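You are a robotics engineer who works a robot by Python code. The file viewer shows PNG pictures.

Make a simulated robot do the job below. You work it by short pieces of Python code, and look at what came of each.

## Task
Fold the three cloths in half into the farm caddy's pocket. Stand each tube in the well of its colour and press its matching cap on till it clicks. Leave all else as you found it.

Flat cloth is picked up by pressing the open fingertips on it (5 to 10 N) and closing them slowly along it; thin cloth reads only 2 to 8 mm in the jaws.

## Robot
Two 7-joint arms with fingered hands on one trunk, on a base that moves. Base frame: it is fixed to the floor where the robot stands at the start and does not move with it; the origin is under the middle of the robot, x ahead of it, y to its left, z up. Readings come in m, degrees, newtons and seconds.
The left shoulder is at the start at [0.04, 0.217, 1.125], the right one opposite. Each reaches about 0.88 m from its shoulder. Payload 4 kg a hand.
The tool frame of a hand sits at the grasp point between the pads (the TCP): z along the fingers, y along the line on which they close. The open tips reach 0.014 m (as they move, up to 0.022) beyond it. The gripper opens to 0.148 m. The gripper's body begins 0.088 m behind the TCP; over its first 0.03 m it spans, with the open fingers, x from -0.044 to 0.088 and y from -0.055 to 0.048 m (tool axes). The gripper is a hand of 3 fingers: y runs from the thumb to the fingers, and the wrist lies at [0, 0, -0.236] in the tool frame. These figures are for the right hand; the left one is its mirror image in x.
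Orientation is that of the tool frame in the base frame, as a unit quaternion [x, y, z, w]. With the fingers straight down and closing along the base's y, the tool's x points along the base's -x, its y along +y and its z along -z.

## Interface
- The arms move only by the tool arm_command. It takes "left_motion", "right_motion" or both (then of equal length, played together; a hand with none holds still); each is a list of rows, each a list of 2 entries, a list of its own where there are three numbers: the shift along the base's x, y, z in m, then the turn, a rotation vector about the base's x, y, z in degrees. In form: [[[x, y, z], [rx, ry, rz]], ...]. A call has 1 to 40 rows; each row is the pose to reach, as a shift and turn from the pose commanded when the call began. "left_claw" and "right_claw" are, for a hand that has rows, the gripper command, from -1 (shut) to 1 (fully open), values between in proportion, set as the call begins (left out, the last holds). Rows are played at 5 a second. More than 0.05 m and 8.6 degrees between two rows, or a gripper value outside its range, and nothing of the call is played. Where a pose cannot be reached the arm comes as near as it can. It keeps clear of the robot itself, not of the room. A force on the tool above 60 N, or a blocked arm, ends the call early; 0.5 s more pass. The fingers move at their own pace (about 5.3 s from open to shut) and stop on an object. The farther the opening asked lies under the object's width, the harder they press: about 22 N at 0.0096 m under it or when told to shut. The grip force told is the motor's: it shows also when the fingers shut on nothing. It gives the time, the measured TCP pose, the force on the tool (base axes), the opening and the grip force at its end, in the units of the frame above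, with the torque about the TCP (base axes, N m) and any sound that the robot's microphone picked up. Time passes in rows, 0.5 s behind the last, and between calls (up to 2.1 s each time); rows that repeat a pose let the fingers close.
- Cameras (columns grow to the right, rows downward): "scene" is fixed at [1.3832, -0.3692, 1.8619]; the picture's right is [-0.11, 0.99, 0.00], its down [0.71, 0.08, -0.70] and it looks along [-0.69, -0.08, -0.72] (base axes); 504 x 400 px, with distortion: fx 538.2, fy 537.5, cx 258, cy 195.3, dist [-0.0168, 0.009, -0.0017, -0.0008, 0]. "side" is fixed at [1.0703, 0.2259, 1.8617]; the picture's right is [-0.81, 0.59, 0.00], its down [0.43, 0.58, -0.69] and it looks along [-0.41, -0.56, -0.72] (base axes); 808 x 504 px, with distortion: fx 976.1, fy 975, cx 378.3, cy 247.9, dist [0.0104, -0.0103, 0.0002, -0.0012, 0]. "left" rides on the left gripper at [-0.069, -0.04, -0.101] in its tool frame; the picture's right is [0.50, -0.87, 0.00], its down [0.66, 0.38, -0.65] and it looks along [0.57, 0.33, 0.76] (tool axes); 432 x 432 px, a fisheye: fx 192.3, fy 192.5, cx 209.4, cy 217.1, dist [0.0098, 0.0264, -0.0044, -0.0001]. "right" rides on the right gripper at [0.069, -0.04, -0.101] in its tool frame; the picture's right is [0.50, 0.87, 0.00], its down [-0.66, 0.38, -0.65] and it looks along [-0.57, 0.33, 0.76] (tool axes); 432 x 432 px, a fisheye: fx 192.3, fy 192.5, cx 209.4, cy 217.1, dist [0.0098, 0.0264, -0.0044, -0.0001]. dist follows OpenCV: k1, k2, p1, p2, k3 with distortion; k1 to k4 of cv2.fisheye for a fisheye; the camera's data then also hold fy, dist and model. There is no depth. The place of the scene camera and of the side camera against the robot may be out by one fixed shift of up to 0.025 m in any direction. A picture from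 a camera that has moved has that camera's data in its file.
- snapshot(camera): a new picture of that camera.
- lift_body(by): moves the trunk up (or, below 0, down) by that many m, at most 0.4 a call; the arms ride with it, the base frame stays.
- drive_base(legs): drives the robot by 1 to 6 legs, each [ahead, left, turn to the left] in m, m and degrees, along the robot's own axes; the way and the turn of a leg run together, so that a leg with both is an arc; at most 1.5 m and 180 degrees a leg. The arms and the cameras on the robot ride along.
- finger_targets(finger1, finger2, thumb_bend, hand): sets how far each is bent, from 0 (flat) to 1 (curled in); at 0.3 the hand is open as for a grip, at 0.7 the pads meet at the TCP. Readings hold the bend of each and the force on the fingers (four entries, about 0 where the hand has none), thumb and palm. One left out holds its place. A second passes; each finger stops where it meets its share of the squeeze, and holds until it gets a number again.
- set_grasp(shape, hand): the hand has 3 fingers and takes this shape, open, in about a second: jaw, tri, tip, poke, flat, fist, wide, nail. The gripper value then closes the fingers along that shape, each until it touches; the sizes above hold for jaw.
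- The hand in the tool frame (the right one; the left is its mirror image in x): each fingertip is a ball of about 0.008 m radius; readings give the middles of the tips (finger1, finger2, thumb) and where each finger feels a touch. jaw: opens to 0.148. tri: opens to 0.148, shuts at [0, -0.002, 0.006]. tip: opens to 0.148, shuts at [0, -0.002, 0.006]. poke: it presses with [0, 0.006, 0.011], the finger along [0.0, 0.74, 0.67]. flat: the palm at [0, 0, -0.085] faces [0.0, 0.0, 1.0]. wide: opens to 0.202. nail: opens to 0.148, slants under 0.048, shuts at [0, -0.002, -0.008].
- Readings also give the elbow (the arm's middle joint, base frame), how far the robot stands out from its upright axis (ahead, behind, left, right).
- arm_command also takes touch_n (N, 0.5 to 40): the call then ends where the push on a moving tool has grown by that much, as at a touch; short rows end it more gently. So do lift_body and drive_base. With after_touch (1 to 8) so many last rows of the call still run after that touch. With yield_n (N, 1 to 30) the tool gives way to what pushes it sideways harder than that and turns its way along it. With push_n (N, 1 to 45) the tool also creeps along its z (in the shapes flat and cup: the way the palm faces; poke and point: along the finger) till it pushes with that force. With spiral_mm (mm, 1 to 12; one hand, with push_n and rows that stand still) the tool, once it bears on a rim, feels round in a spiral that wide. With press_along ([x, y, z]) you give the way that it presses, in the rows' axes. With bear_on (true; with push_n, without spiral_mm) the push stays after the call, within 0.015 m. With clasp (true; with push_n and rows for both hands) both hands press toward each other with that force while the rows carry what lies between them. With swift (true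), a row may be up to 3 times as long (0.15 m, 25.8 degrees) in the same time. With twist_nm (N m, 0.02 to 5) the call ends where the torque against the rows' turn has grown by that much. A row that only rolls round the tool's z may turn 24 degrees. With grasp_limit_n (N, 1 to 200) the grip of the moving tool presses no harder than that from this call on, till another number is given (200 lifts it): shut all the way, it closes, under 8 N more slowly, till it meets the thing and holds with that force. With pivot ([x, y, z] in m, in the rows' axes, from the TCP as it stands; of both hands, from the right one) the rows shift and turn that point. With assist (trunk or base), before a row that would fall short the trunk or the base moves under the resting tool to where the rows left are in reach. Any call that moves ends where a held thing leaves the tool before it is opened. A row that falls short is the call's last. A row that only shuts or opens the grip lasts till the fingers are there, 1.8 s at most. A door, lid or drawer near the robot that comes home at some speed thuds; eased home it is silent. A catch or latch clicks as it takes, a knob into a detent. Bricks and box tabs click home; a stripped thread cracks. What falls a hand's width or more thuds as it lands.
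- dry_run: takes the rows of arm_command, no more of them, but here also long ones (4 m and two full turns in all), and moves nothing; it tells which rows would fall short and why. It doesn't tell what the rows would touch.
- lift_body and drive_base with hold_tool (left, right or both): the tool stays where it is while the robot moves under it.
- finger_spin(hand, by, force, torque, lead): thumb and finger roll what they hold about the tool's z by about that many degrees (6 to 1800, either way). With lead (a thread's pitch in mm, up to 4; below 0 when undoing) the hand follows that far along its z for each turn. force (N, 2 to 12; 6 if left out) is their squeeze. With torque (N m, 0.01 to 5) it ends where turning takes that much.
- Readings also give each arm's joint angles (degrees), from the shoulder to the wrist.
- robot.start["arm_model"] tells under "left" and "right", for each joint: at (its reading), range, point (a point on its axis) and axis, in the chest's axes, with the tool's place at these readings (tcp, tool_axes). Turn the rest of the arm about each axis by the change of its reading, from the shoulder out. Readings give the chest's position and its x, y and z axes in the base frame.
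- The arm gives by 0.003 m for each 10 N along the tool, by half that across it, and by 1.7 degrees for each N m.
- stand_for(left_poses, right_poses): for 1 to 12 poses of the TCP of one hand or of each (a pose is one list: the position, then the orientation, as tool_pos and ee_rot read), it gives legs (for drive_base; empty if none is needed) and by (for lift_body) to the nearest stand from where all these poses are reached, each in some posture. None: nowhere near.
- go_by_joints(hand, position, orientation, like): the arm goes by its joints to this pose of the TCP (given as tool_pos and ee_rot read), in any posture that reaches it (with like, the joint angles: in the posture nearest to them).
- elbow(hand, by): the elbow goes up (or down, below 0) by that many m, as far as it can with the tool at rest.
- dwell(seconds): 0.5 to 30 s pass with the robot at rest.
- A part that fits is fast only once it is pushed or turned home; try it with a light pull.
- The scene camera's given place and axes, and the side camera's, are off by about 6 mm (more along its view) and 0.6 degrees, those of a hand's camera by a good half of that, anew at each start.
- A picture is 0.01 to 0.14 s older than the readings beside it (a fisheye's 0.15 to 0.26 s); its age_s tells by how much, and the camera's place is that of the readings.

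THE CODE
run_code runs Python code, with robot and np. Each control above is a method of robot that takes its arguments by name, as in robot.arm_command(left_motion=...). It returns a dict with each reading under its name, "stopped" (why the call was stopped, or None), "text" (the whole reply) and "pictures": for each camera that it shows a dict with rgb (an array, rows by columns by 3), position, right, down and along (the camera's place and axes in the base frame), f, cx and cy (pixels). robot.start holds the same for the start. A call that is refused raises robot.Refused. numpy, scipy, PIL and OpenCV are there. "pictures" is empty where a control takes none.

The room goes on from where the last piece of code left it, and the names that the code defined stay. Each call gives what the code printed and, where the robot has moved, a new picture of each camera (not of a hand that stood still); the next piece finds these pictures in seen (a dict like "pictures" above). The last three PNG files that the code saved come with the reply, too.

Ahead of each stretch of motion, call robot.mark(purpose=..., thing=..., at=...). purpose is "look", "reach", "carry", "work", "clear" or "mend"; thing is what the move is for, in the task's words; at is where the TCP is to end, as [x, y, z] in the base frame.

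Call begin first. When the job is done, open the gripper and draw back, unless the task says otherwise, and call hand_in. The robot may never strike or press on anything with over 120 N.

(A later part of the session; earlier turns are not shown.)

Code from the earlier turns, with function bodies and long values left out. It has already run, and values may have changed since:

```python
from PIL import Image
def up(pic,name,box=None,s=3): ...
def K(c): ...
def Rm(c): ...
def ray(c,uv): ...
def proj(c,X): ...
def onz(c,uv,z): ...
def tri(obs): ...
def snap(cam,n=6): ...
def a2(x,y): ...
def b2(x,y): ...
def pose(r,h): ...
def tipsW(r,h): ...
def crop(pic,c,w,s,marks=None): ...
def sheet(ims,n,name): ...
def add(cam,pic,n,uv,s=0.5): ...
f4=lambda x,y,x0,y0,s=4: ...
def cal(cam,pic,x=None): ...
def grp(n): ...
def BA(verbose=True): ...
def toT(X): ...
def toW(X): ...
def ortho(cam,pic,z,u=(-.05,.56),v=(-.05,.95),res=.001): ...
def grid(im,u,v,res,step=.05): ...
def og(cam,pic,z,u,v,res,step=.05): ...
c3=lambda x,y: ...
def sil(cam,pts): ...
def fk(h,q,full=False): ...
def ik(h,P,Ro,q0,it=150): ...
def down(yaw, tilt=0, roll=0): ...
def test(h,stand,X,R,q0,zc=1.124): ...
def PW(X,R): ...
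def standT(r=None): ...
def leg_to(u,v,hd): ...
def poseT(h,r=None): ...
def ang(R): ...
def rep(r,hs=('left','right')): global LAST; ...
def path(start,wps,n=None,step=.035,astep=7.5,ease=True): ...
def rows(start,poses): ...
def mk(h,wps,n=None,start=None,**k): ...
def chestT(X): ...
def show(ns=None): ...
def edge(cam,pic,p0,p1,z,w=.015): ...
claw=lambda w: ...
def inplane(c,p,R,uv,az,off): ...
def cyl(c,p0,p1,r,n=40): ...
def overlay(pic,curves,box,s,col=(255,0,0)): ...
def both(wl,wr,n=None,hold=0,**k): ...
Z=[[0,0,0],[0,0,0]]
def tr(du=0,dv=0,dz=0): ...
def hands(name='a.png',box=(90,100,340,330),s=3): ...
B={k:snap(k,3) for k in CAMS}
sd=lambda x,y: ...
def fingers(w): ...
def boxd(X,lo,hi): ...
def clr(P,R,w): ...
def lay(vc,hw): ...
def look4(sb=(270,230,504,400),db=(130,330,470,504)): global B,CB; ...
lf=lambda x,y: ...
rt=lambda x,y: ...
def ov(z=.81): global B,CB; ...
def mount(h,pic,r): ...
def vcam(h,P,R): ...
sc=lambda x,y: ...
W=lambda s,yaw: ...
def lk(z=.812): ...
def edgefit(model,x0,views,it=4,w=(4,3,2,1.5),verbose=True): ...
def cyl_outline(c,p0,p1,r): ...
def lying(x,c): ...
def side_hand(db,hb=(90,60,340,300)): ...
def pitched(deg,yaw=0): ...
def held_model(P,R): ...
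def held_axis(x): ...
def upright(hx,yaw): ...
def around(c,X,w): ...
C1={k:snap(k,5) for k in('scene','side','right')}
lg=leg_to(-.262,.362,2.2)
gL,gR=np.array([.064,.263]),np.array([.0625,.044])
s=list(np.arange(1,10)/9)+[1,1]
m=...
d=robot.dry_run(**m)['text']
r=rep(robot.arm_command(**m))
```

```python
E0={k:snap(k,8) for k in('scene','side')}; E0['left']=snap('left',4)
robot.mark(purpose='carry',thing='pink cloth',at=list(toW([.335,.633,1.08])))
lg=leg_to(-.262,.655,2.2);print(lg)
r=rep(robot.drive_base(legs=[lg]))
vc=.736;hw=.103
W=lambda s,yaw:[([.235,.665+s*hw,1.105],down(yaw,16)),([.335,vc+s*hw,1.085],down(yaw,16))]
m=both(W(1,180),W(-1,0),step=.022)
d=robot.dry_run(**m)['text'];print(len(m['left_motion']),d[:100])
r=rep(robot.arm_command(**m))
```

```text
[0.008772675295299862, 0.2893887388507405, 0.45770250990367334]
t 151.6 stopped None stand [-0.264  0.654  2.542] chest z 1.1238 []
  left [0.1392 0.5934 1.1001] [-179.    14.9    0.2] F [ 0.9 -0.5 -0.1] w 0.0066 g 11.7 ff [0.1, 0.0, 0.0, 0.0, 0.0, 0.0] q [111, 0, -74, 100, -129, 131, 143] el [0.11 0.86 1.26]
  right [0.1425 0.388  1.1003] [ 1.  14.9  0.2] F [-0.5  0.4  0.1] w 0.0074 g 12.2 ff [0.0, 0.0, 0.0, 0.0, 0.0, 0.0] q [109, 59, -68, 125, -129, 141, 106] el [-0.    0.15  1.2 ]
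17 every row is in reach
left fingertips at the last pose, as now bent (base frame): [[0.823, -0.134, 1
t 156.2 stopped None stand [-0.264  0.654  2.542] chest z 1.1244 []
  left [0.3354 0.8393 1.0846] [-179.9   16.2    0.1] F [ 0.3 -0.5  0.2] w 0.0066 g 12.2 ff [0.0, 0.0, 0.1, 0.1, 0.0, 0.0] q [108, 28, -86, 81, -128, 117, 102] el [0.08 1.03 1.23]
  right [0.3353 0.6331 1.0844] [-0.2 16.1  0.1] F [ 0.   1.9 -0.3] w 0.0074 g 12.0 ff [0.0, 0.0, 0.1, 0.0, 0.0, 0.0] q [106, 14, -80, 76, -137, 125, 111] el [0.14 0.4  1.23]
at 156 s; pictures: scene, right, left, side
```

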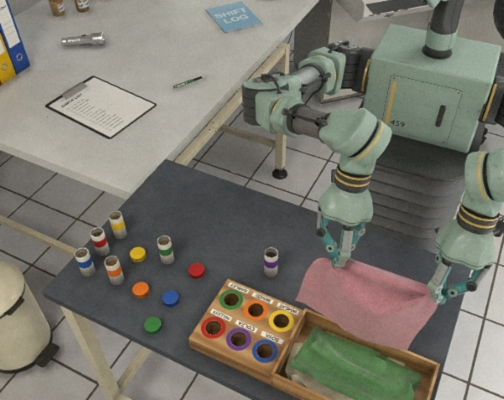

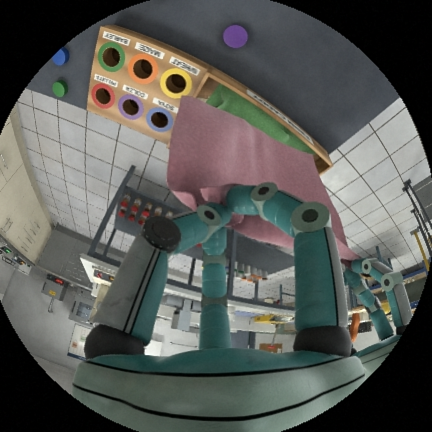

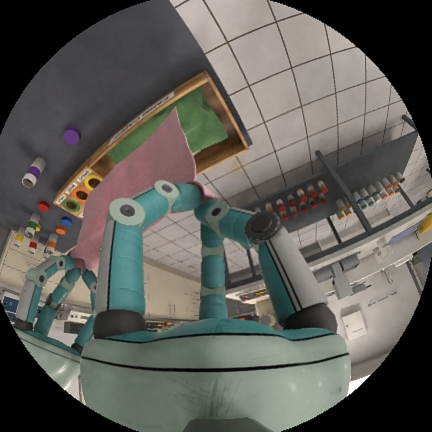

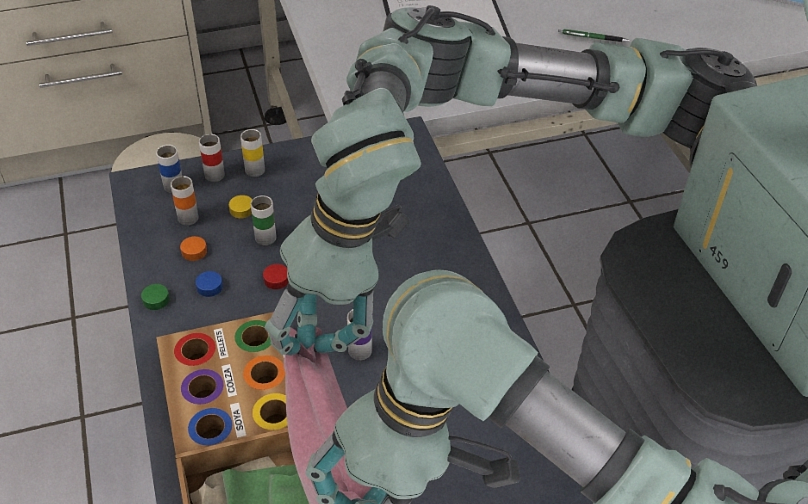

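```python
look4(sb=(280,230,480,400),db=(130,250,520,504))
import os; os.remove('b.png')
```

```text
at 158 s; pictures: a.png, c.png
```

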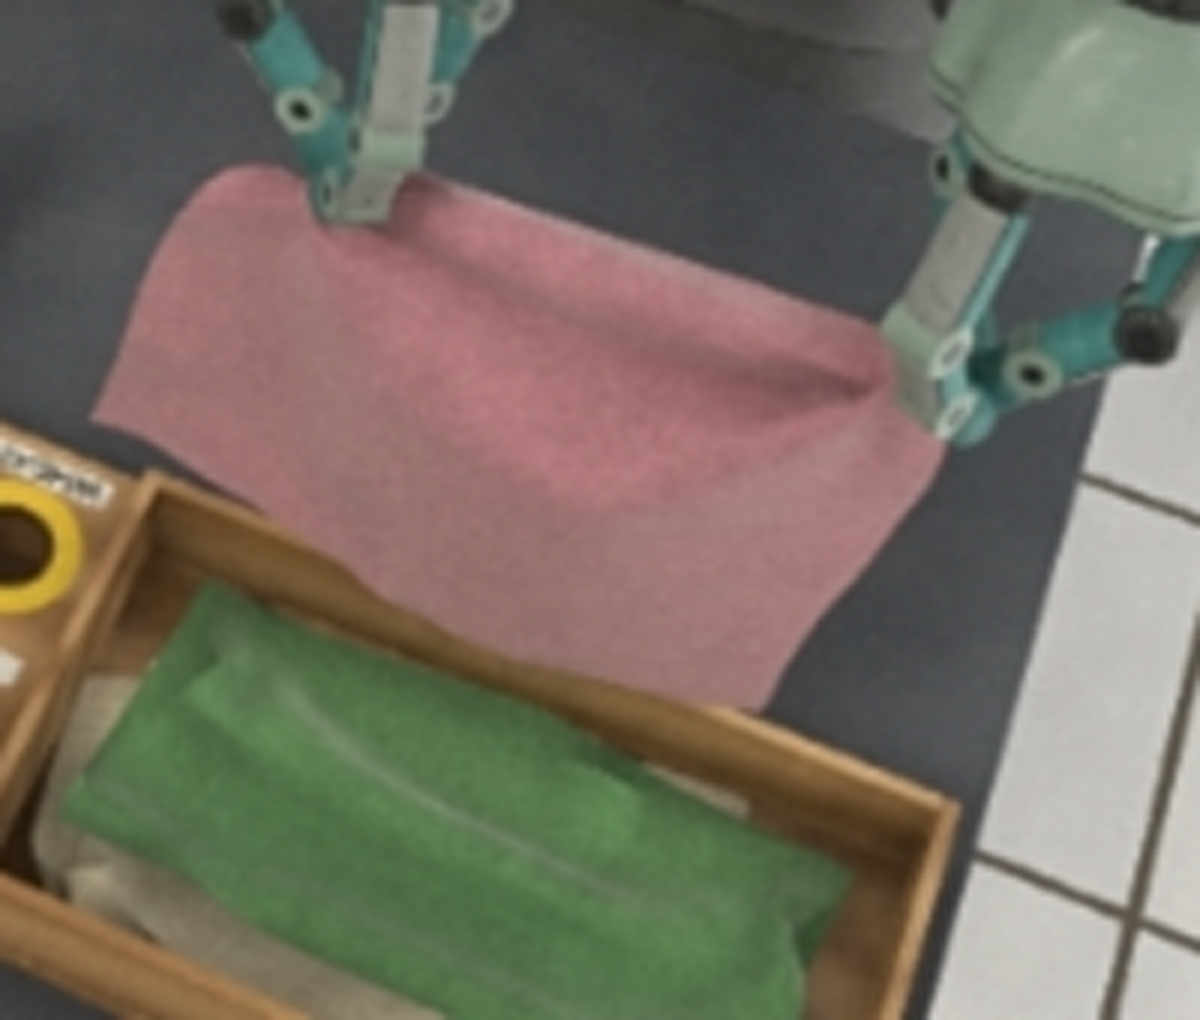

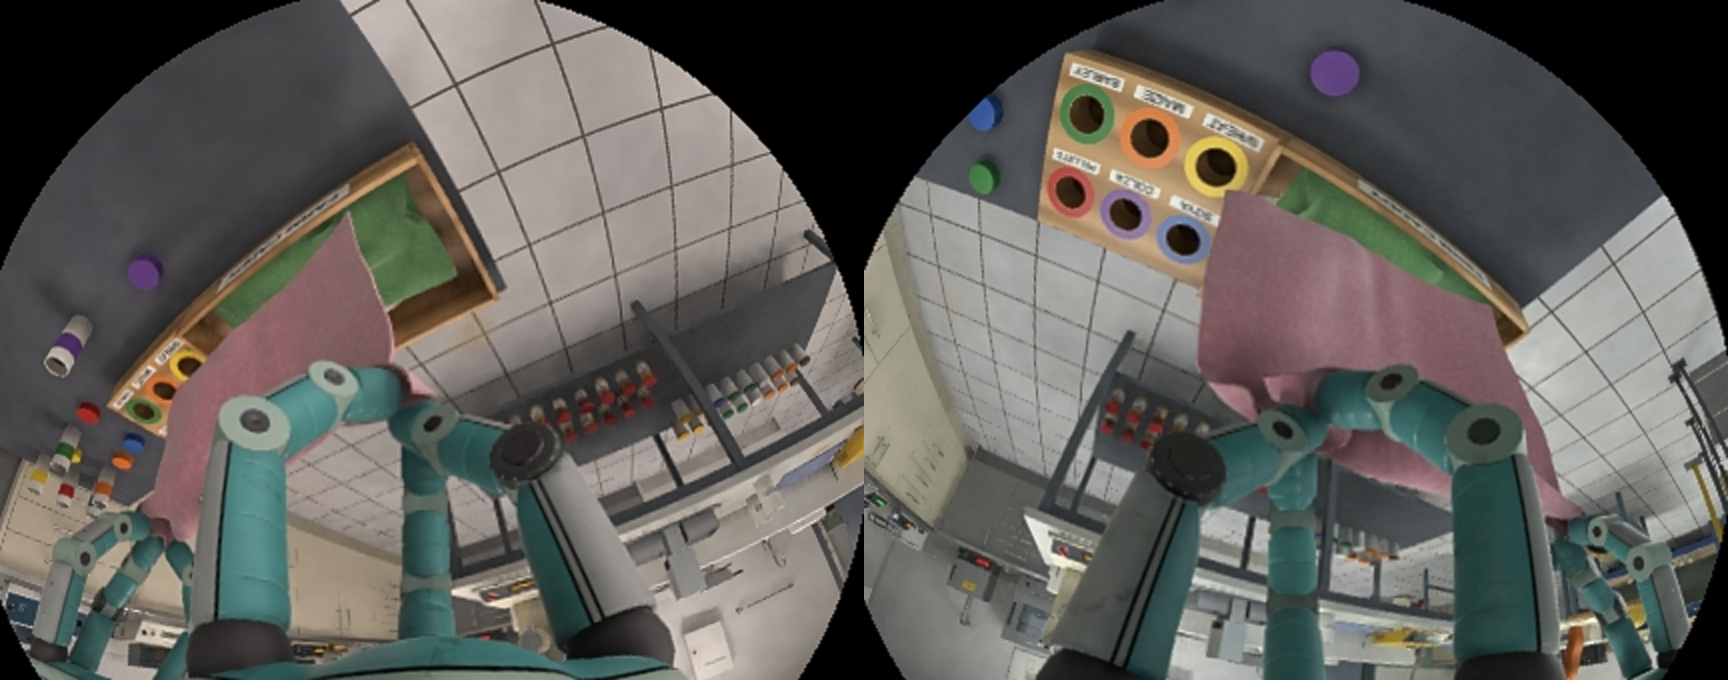

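```python
for n,o in {'low R':[sc(90,418),rt(1227,191)],'low L':[sc(764,711),lf(348,211),rt(1491,309)]}.items():
    X,e=tri(o);print(n,toT(X),e)
for p in [(250,508),(400,605),(550,665)]:
    print([toT(onz(*sc(*p),z)).round(3) for z in(.87,.88,.89)])
Image.fromarray(np.hstack([overlay(B['left'],[],(160,150,260,250),8),overlay(B['right'],[],(160,150,260,250),8)])).save('a.png')
Image.fromarray(np.hstack([overlay(B['left'],[],(40,220,120,300),10),overlay(B['right'],[],(320,220,400,300),10)])).save('b.png')
up(B['side'],'c.png',(260,310,400,504),6)
```

```text
low R [0.3523 0.5714 0.9149] [0.13, 0.2]
low L [0.33   0.8114 0.8697] [0.38, 0.59, 0.34]
[array([0.334, 0.627, 0.87 ]), array([0.34 , 0.629, 0.88 ]), array([0.346, 0.63 , 0.89 ])]
[array([0.347, 0.688, 0.87 ]), array([0.353, 0.689, 0.88 ]), array([0.359, 0.69 , 0.89 ])]
[array([0.346, 0.742, 0.87 ]), array([0.352, 0.742, 0.88 ]), array([0.358, 0.743, 0.89 ])]
at 158 s; pictures: a.png, b.png, c.png
```

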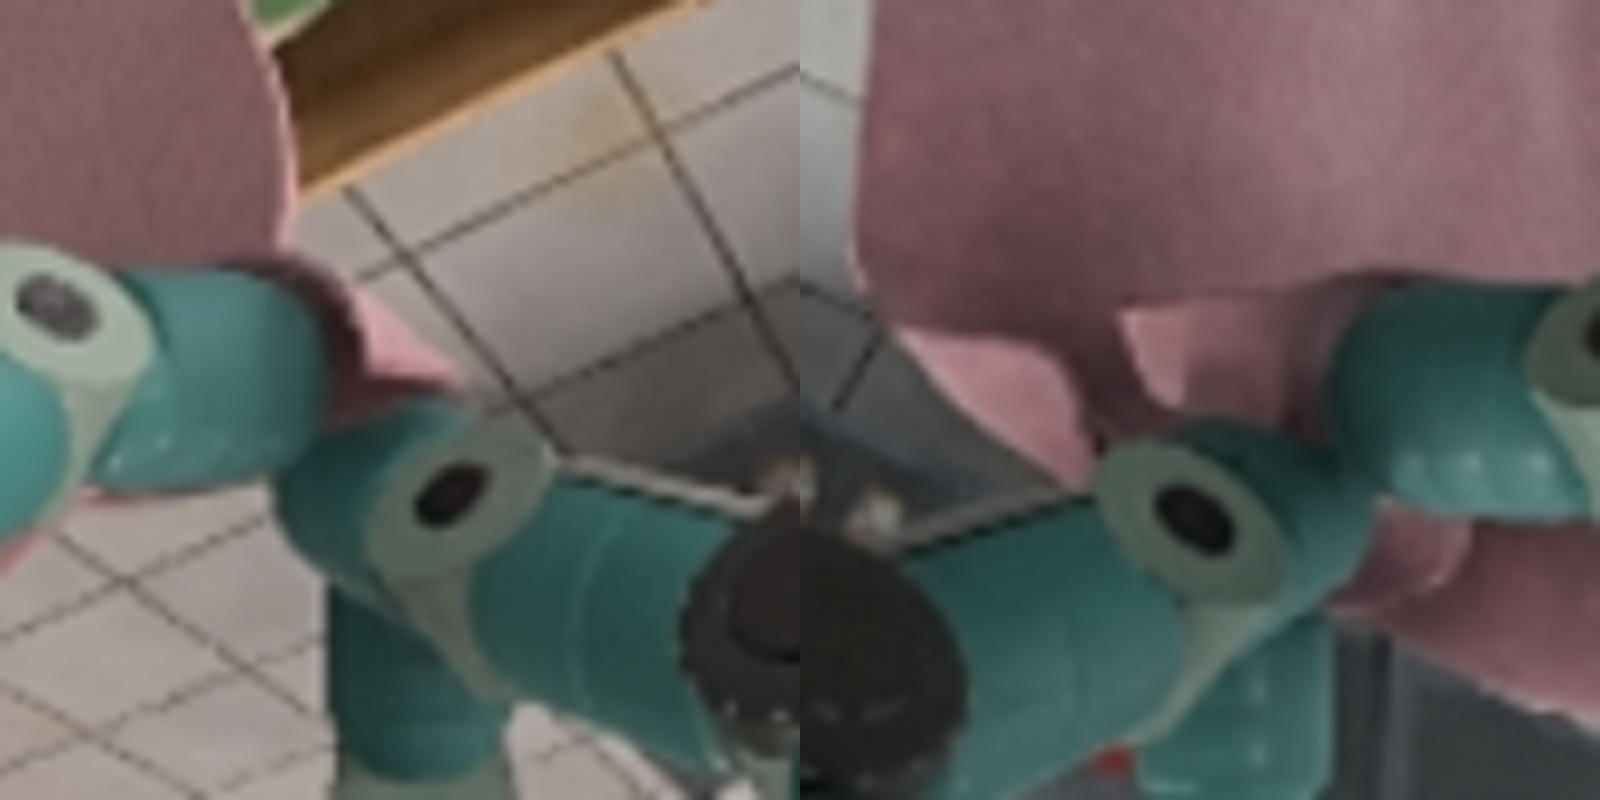

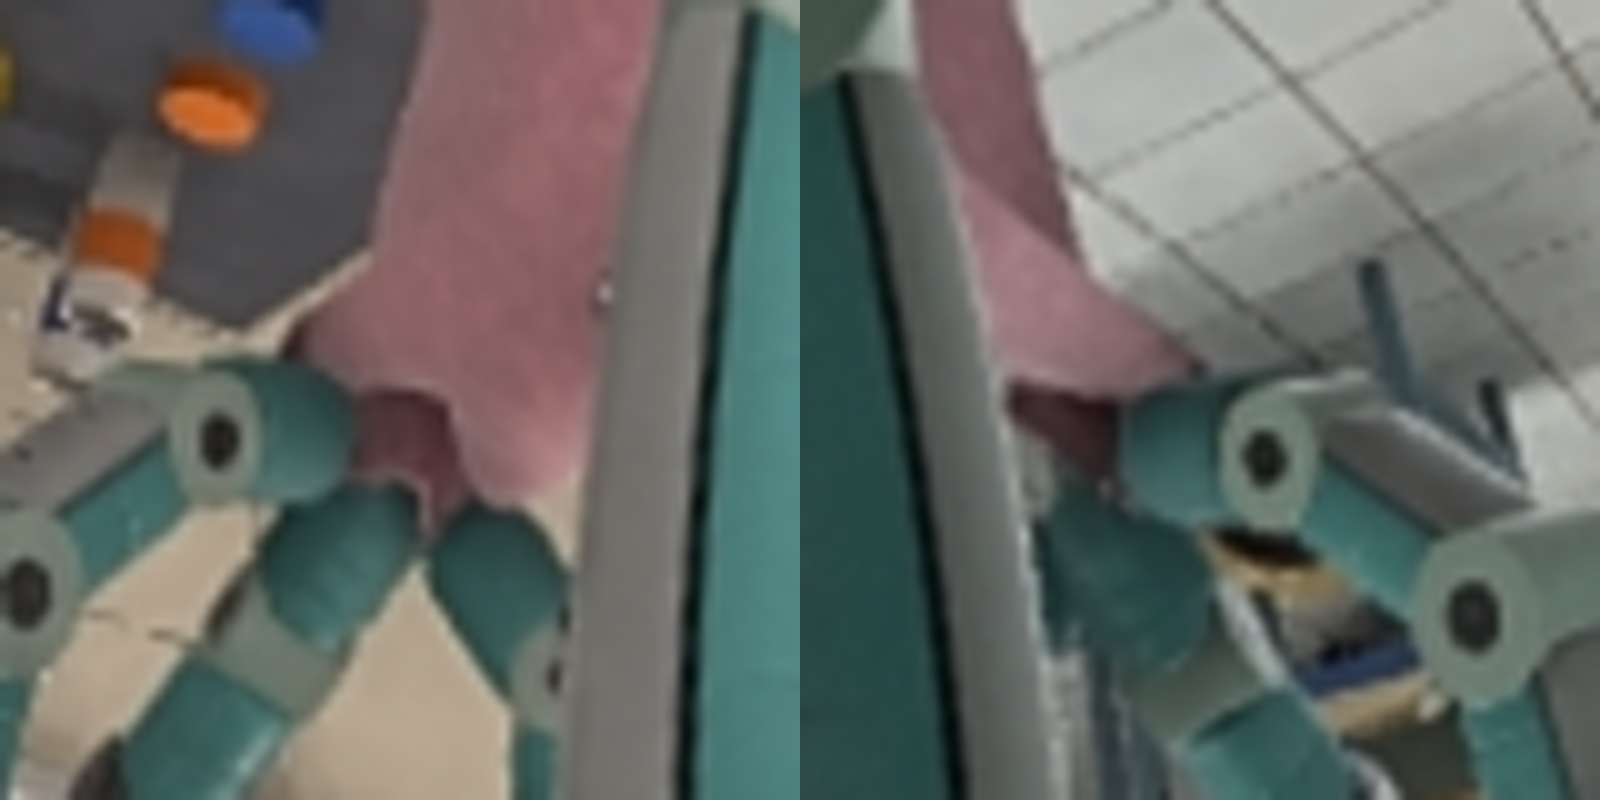

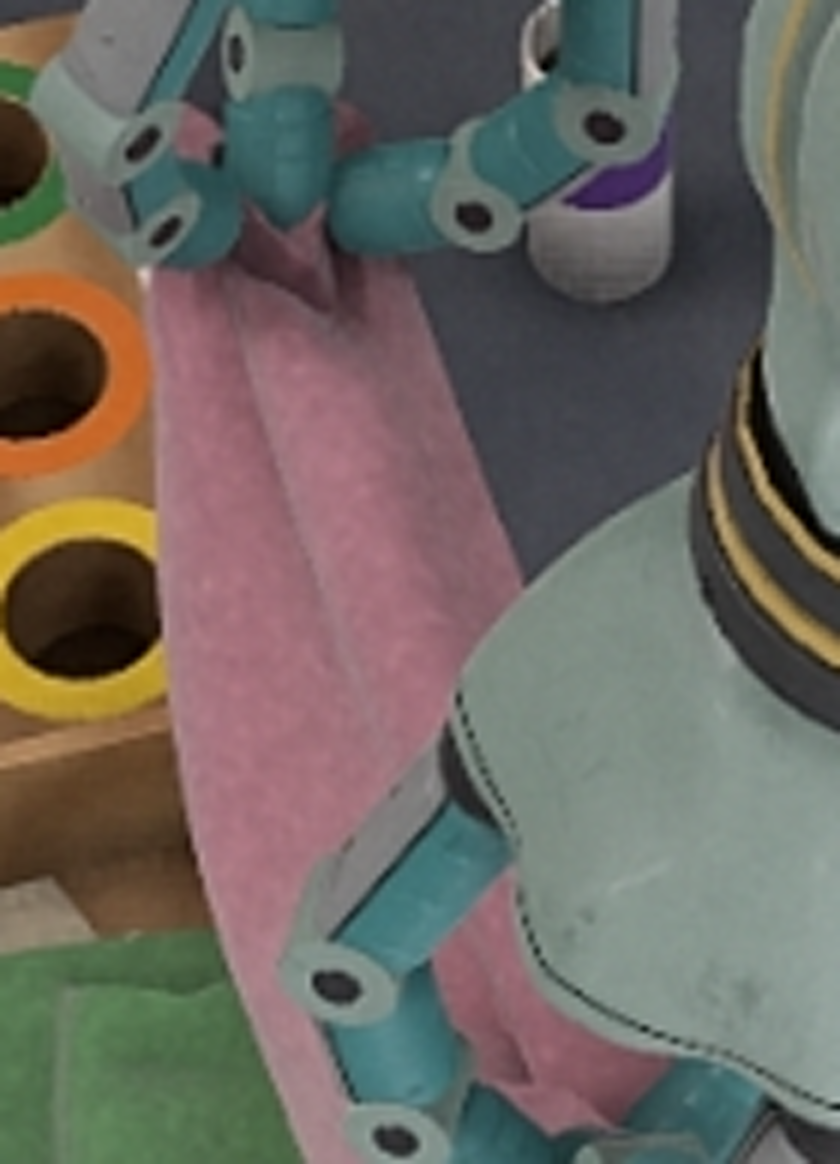

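```python
robot.mark(purpose='work',thing='pink cloth',at=list(toW([.352,.635,1.04])))
m=both([([.356,.8385,1.076],down(180,16))],[([.350,.636,1.038],down(0,16))],n=5)
r=rep(robot.arm_command(**m))
```

```text
t 159.8 stopped None stand [-0.264  0.654  2.542] chest z 1.1244 []
  left [0.3551 0.8378 1.0759] [179.8  16.   -0.1] F [ 0.1 -0.7  0. ] w 0.0066 g 12.1 ff [0.0, 0.1, 0.0, 0.1, 0.0, 0.1] q [107, 26, -86, 76, -128, 115, 99] el [0.09 1.02 1.23]
  right [0.3497 0.6349 1.0383] [ 0.1 16.1 -0.1] F [0.3 1.8 1.4] w 0.0074 g 11.9 ff [0.0, 0.1, 0.0, 0.0, 0.0, 0.1] q [101, 14, -80, 76, -139, 120, 113] el [0.14 0.4  1.2 ]
at 160 s; pictures: scene, right, left, side
```

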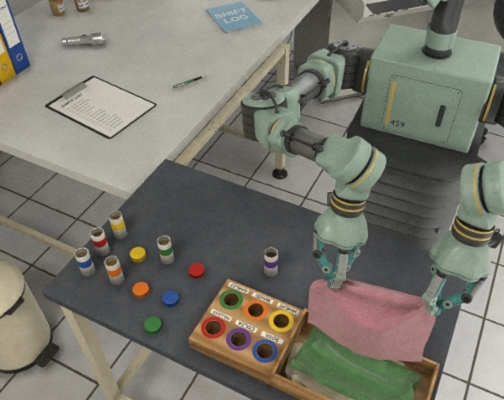

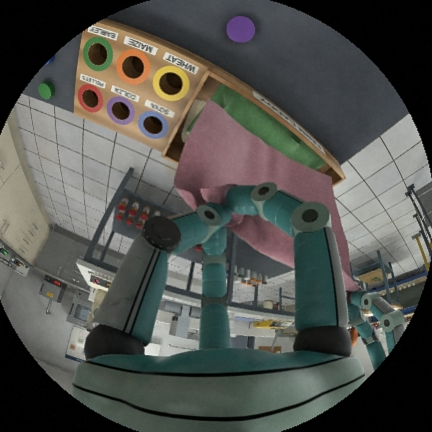

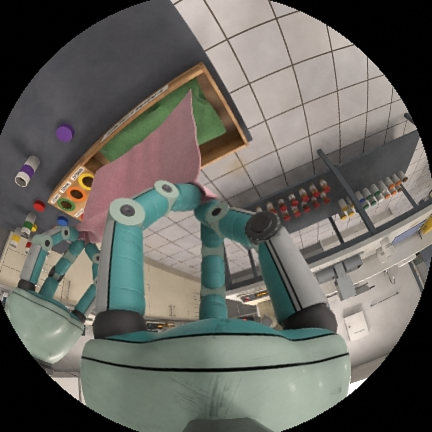

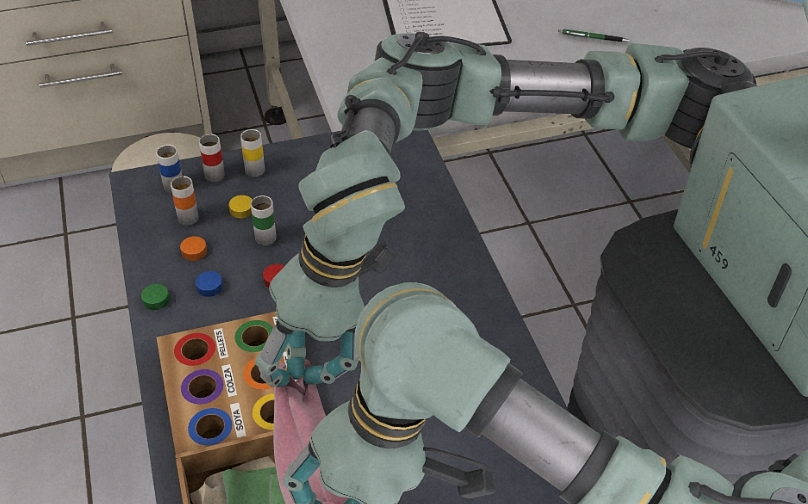

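```python
look4(sb=(280,230,480,400),db=(130,250,520,504))
os.remove('b.png')
```

```text
at 160 s; pictures: a.png, c.png
```

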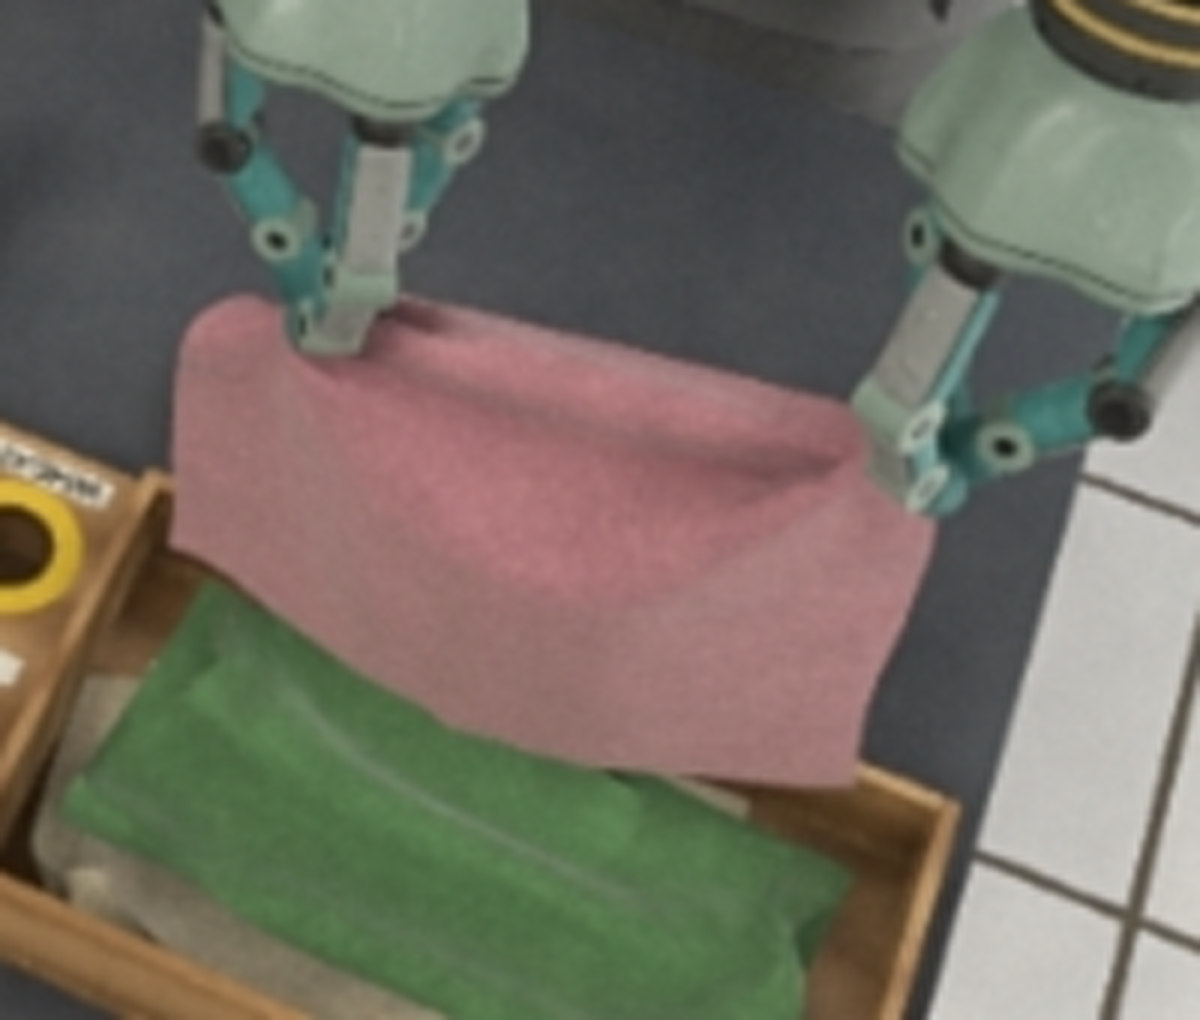

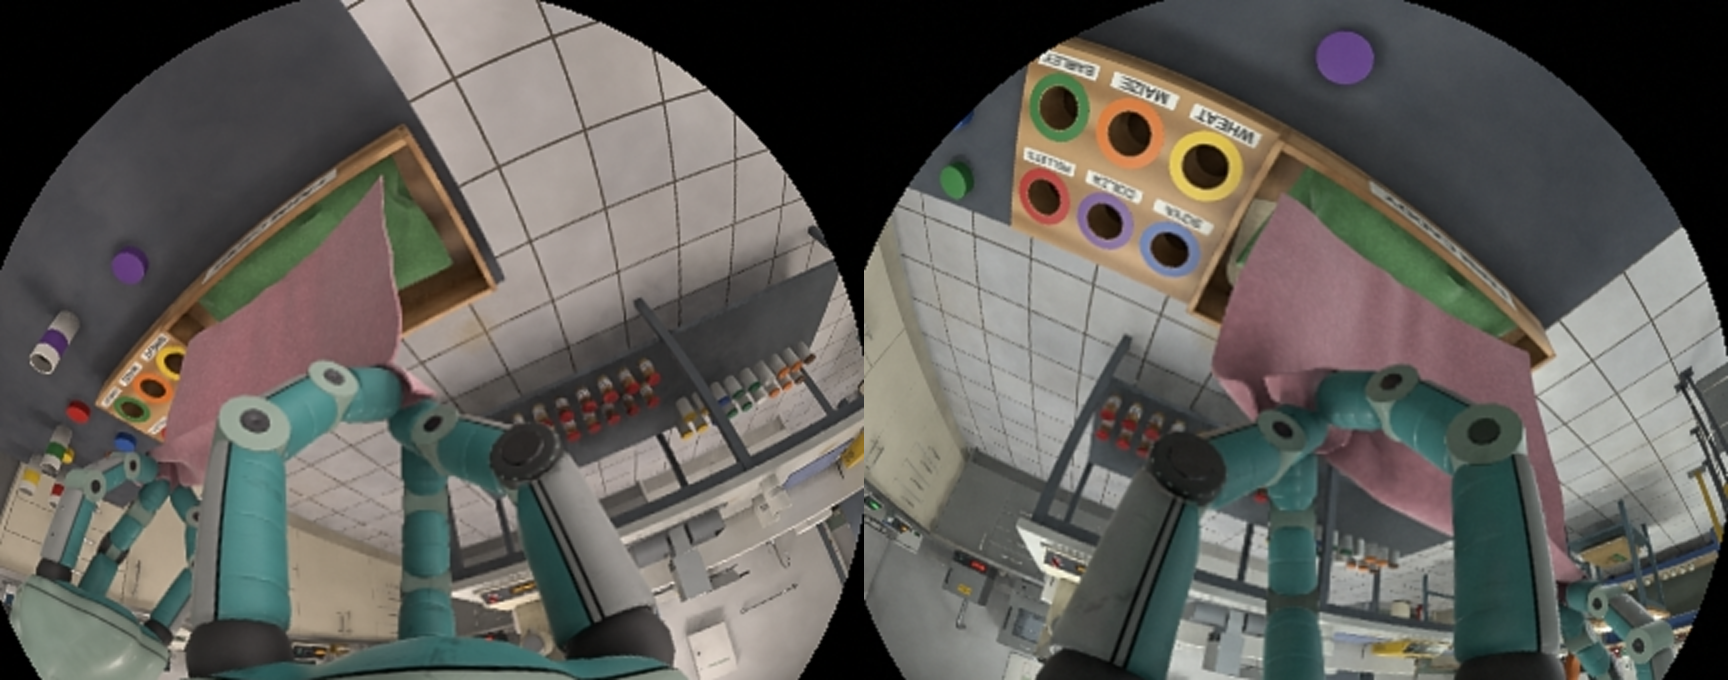

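```python
for n,o in {'low R':[sc(169,545),rt(1284,195),lf(188,335)],'low L':[sc(853,787),lf(382,174),rt(1527,351)]}.items():
    X,e=tri(o);print(n,toT(X),e)
for p in [(300,630),(450,725),(650,772)]:
    print([toT(onz(*sc(*p),z)).round(3) for z in(.85,.86,.87)])
```

```text
low R [0.352  0.6061 0.8557] [0.75, 2.61, 1.77]
low L [0.3388 0.8467 0.8591] [0.47, 0.41, 0.55]
[array([0.359, 0.658, 0.85 ]), array([0.365, 0.659, 0.86 ]), array([0.371, 0.661, 0.87 ])]
[array([0.371, 0.717, 0.85 ]), array([0.376, 0.718, 0.86 ]), array([0.382, 0.719, 0.87 ])]
[array([0.357, 0.784, 0.85 ]), array([0.363, 0.784, 0.86 ]), array([0.369, 0.784, 0.87 ])]
at 160 s; pictures: none, as the robot has not moved
```

```python
m=both([([.364,.844,1.045],down(180,16)),([.39,.844,1.018],down(180,17)),([.462,.844,.94],down(180,20))],
       [([.353,.642,1.007],down(0,16)),([.378,.642,.982],down(0,17)),([.445,.641,.912],down(0,19))],step=.014)
d=robot.dry_run(**m)['text'];print(len(m['left_motion']),d[:100])
robot.mark(purpose='work',thing='pink cloth',at=list(toW([.445,.641,.912])))
r=rep(robot.arm_command(**m))
lk(.82)
```

```text
15 every row is in reach
left fingertips at the last pose, as now bent (base frame): [[0.945, -0.173, 0
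t 164.1 stopped None stand [-0.264  0.654  2.542] chest z 1.1244 []
  left [0.4622 0.8437 0.9401] [179.8  19.8  -0.1] F [ 0.6 -0.7  0.1] w 0.0066 g 11.9 ff [0.0, 0.0, 0.0, 0.1, 0.1, 0.0] q [92, 16, -84, 50, -131, 94, 93] el [0.12 0.96 1.14]
  right [0.4453 0.6407 0.9119] [ 0.  19.  -0.1] F [-0.2  0.8  0.7] w 0.0074 g 12.1 ff [0.0, 0.1, 0.0, 0.0, 0.0, 0.1] q [88, 5, -80, 50, -143, 100, 107] el [0.15 0.46 1.12]
at 164 s; pictures: scene, right, left, side, a.png, b.png, c.png
```

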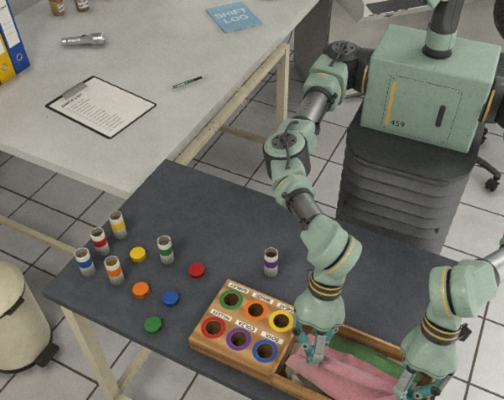

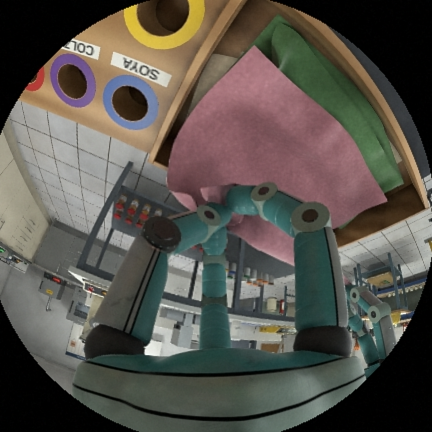

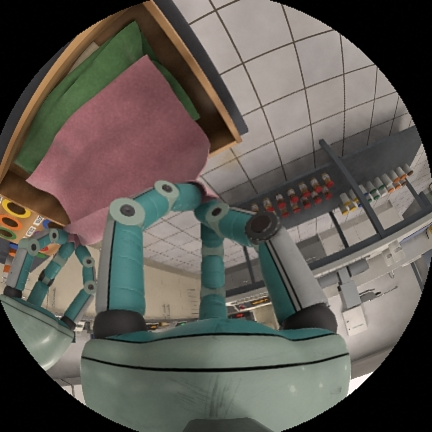

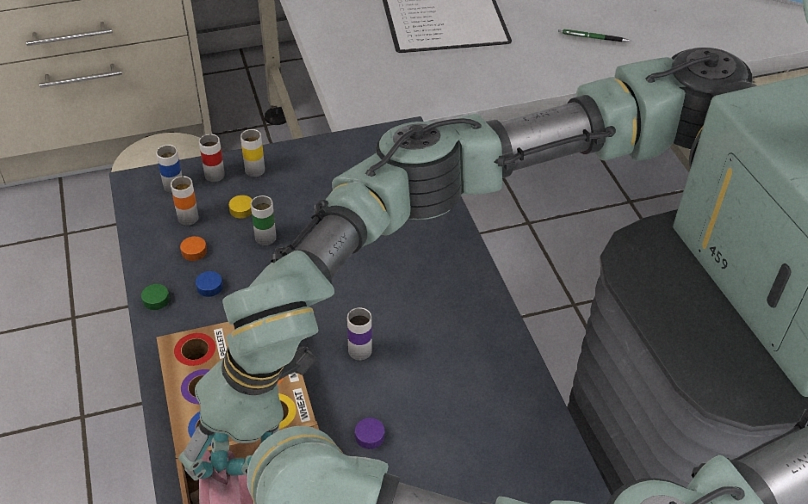

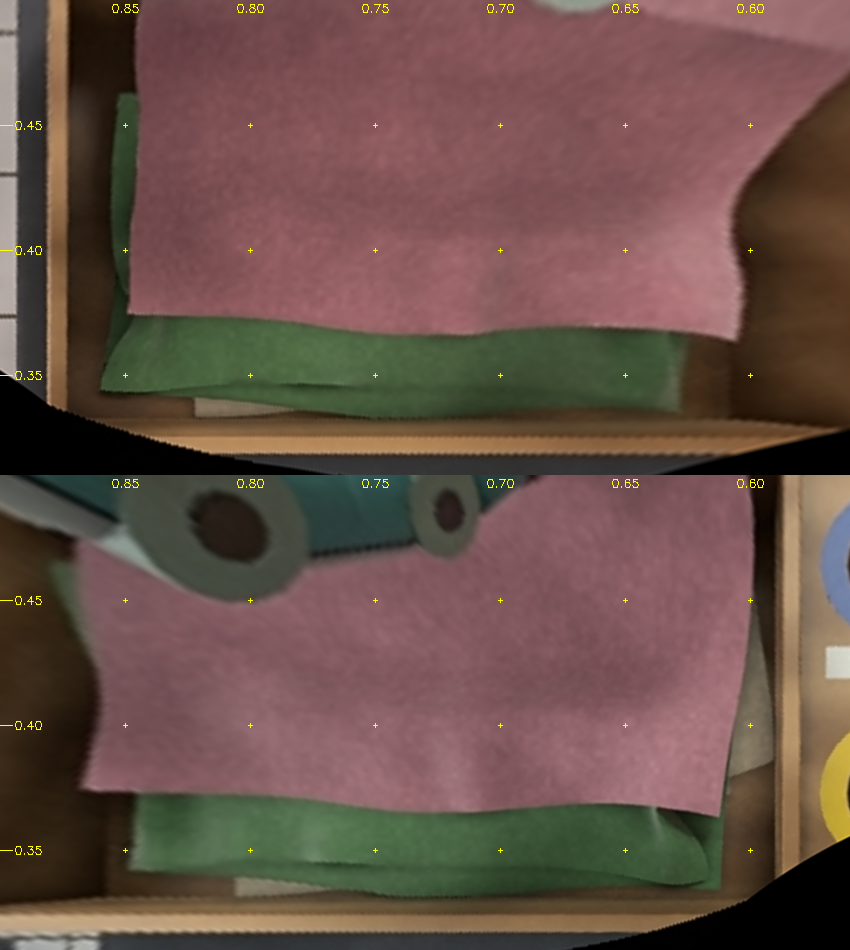

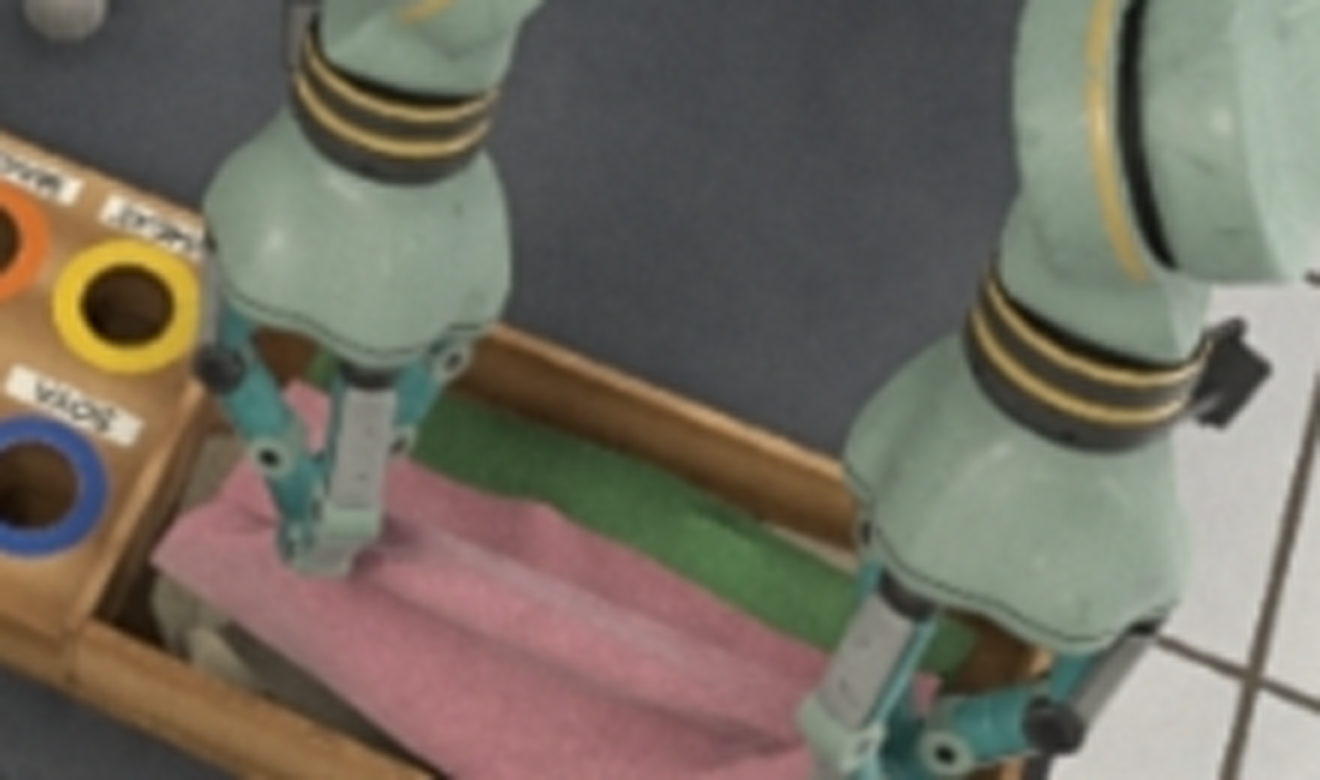

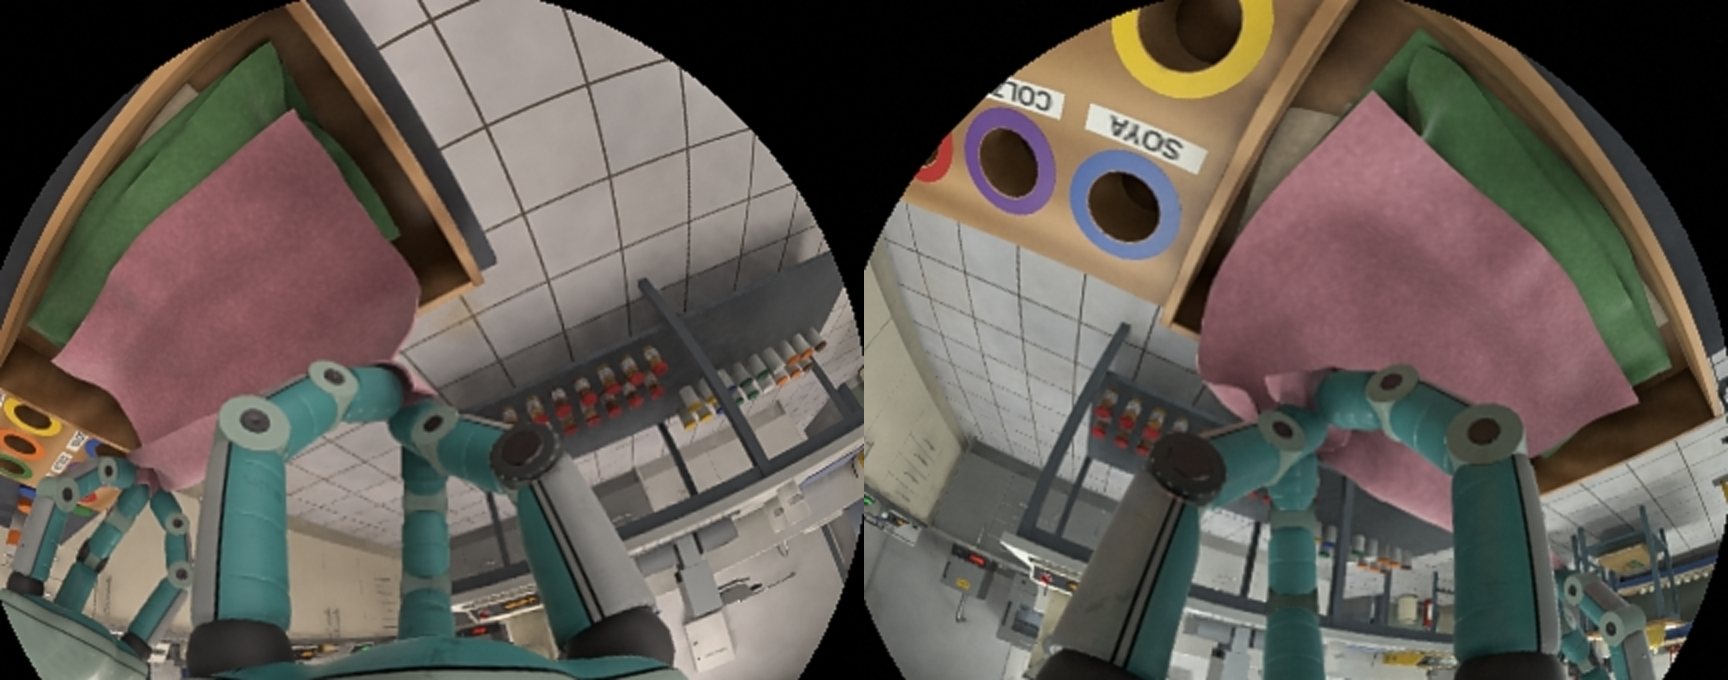

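```python
m=both([([.43,.842,.90],down(180,12)),([.392,.838,.872],down(180,4))],
       [([.422,.639,.888],down(0,12)),([.397,.637,.870],down(0,5))],step=.011)
d=robot.dry_run(**m)['text'];print(len(m['left_motion']),d[:100])
robot.mark(purpose='work',thing='pink cloth',at=list(toW([.397,.637,.87])))
r=rep(robot.arm_command(**m))
lk(.828)
```

```text
11 every row is in reach
left fingertips at the last pose, as now bent (base frame): [[0.876, -0.154, 0
t 167.8 stopped None stand [-0.264  0.654  2.542] chest z 1.1244 []
  left [0.3928 0.8383 0.8718] [-179.9    4.1    0. ] F [ 0.6 -0.5 -0.2] w 0.0066 g 12.2 ff [0.0, 0.1, 0.1, 0.0, 0.0, 0.1] q [88, 17, -89, 53, -127, 104, 92] el [0.12 0.97 1.11]
  right [0.3968 0.6377 0.8702] [0.1 4.7 0.1] F [0.4 0.5 0.1] w 0.0074 g 11.5 ff [0.0, 0.0, 0.0, 0.1, 0.1, 0.0] q [86, 4, -82, 46, -136, 108, 100] el [0.15 0.46 1.1 ]
at 168 s; pictures: scene, right, left, side, a.png, b.png, c.png
```

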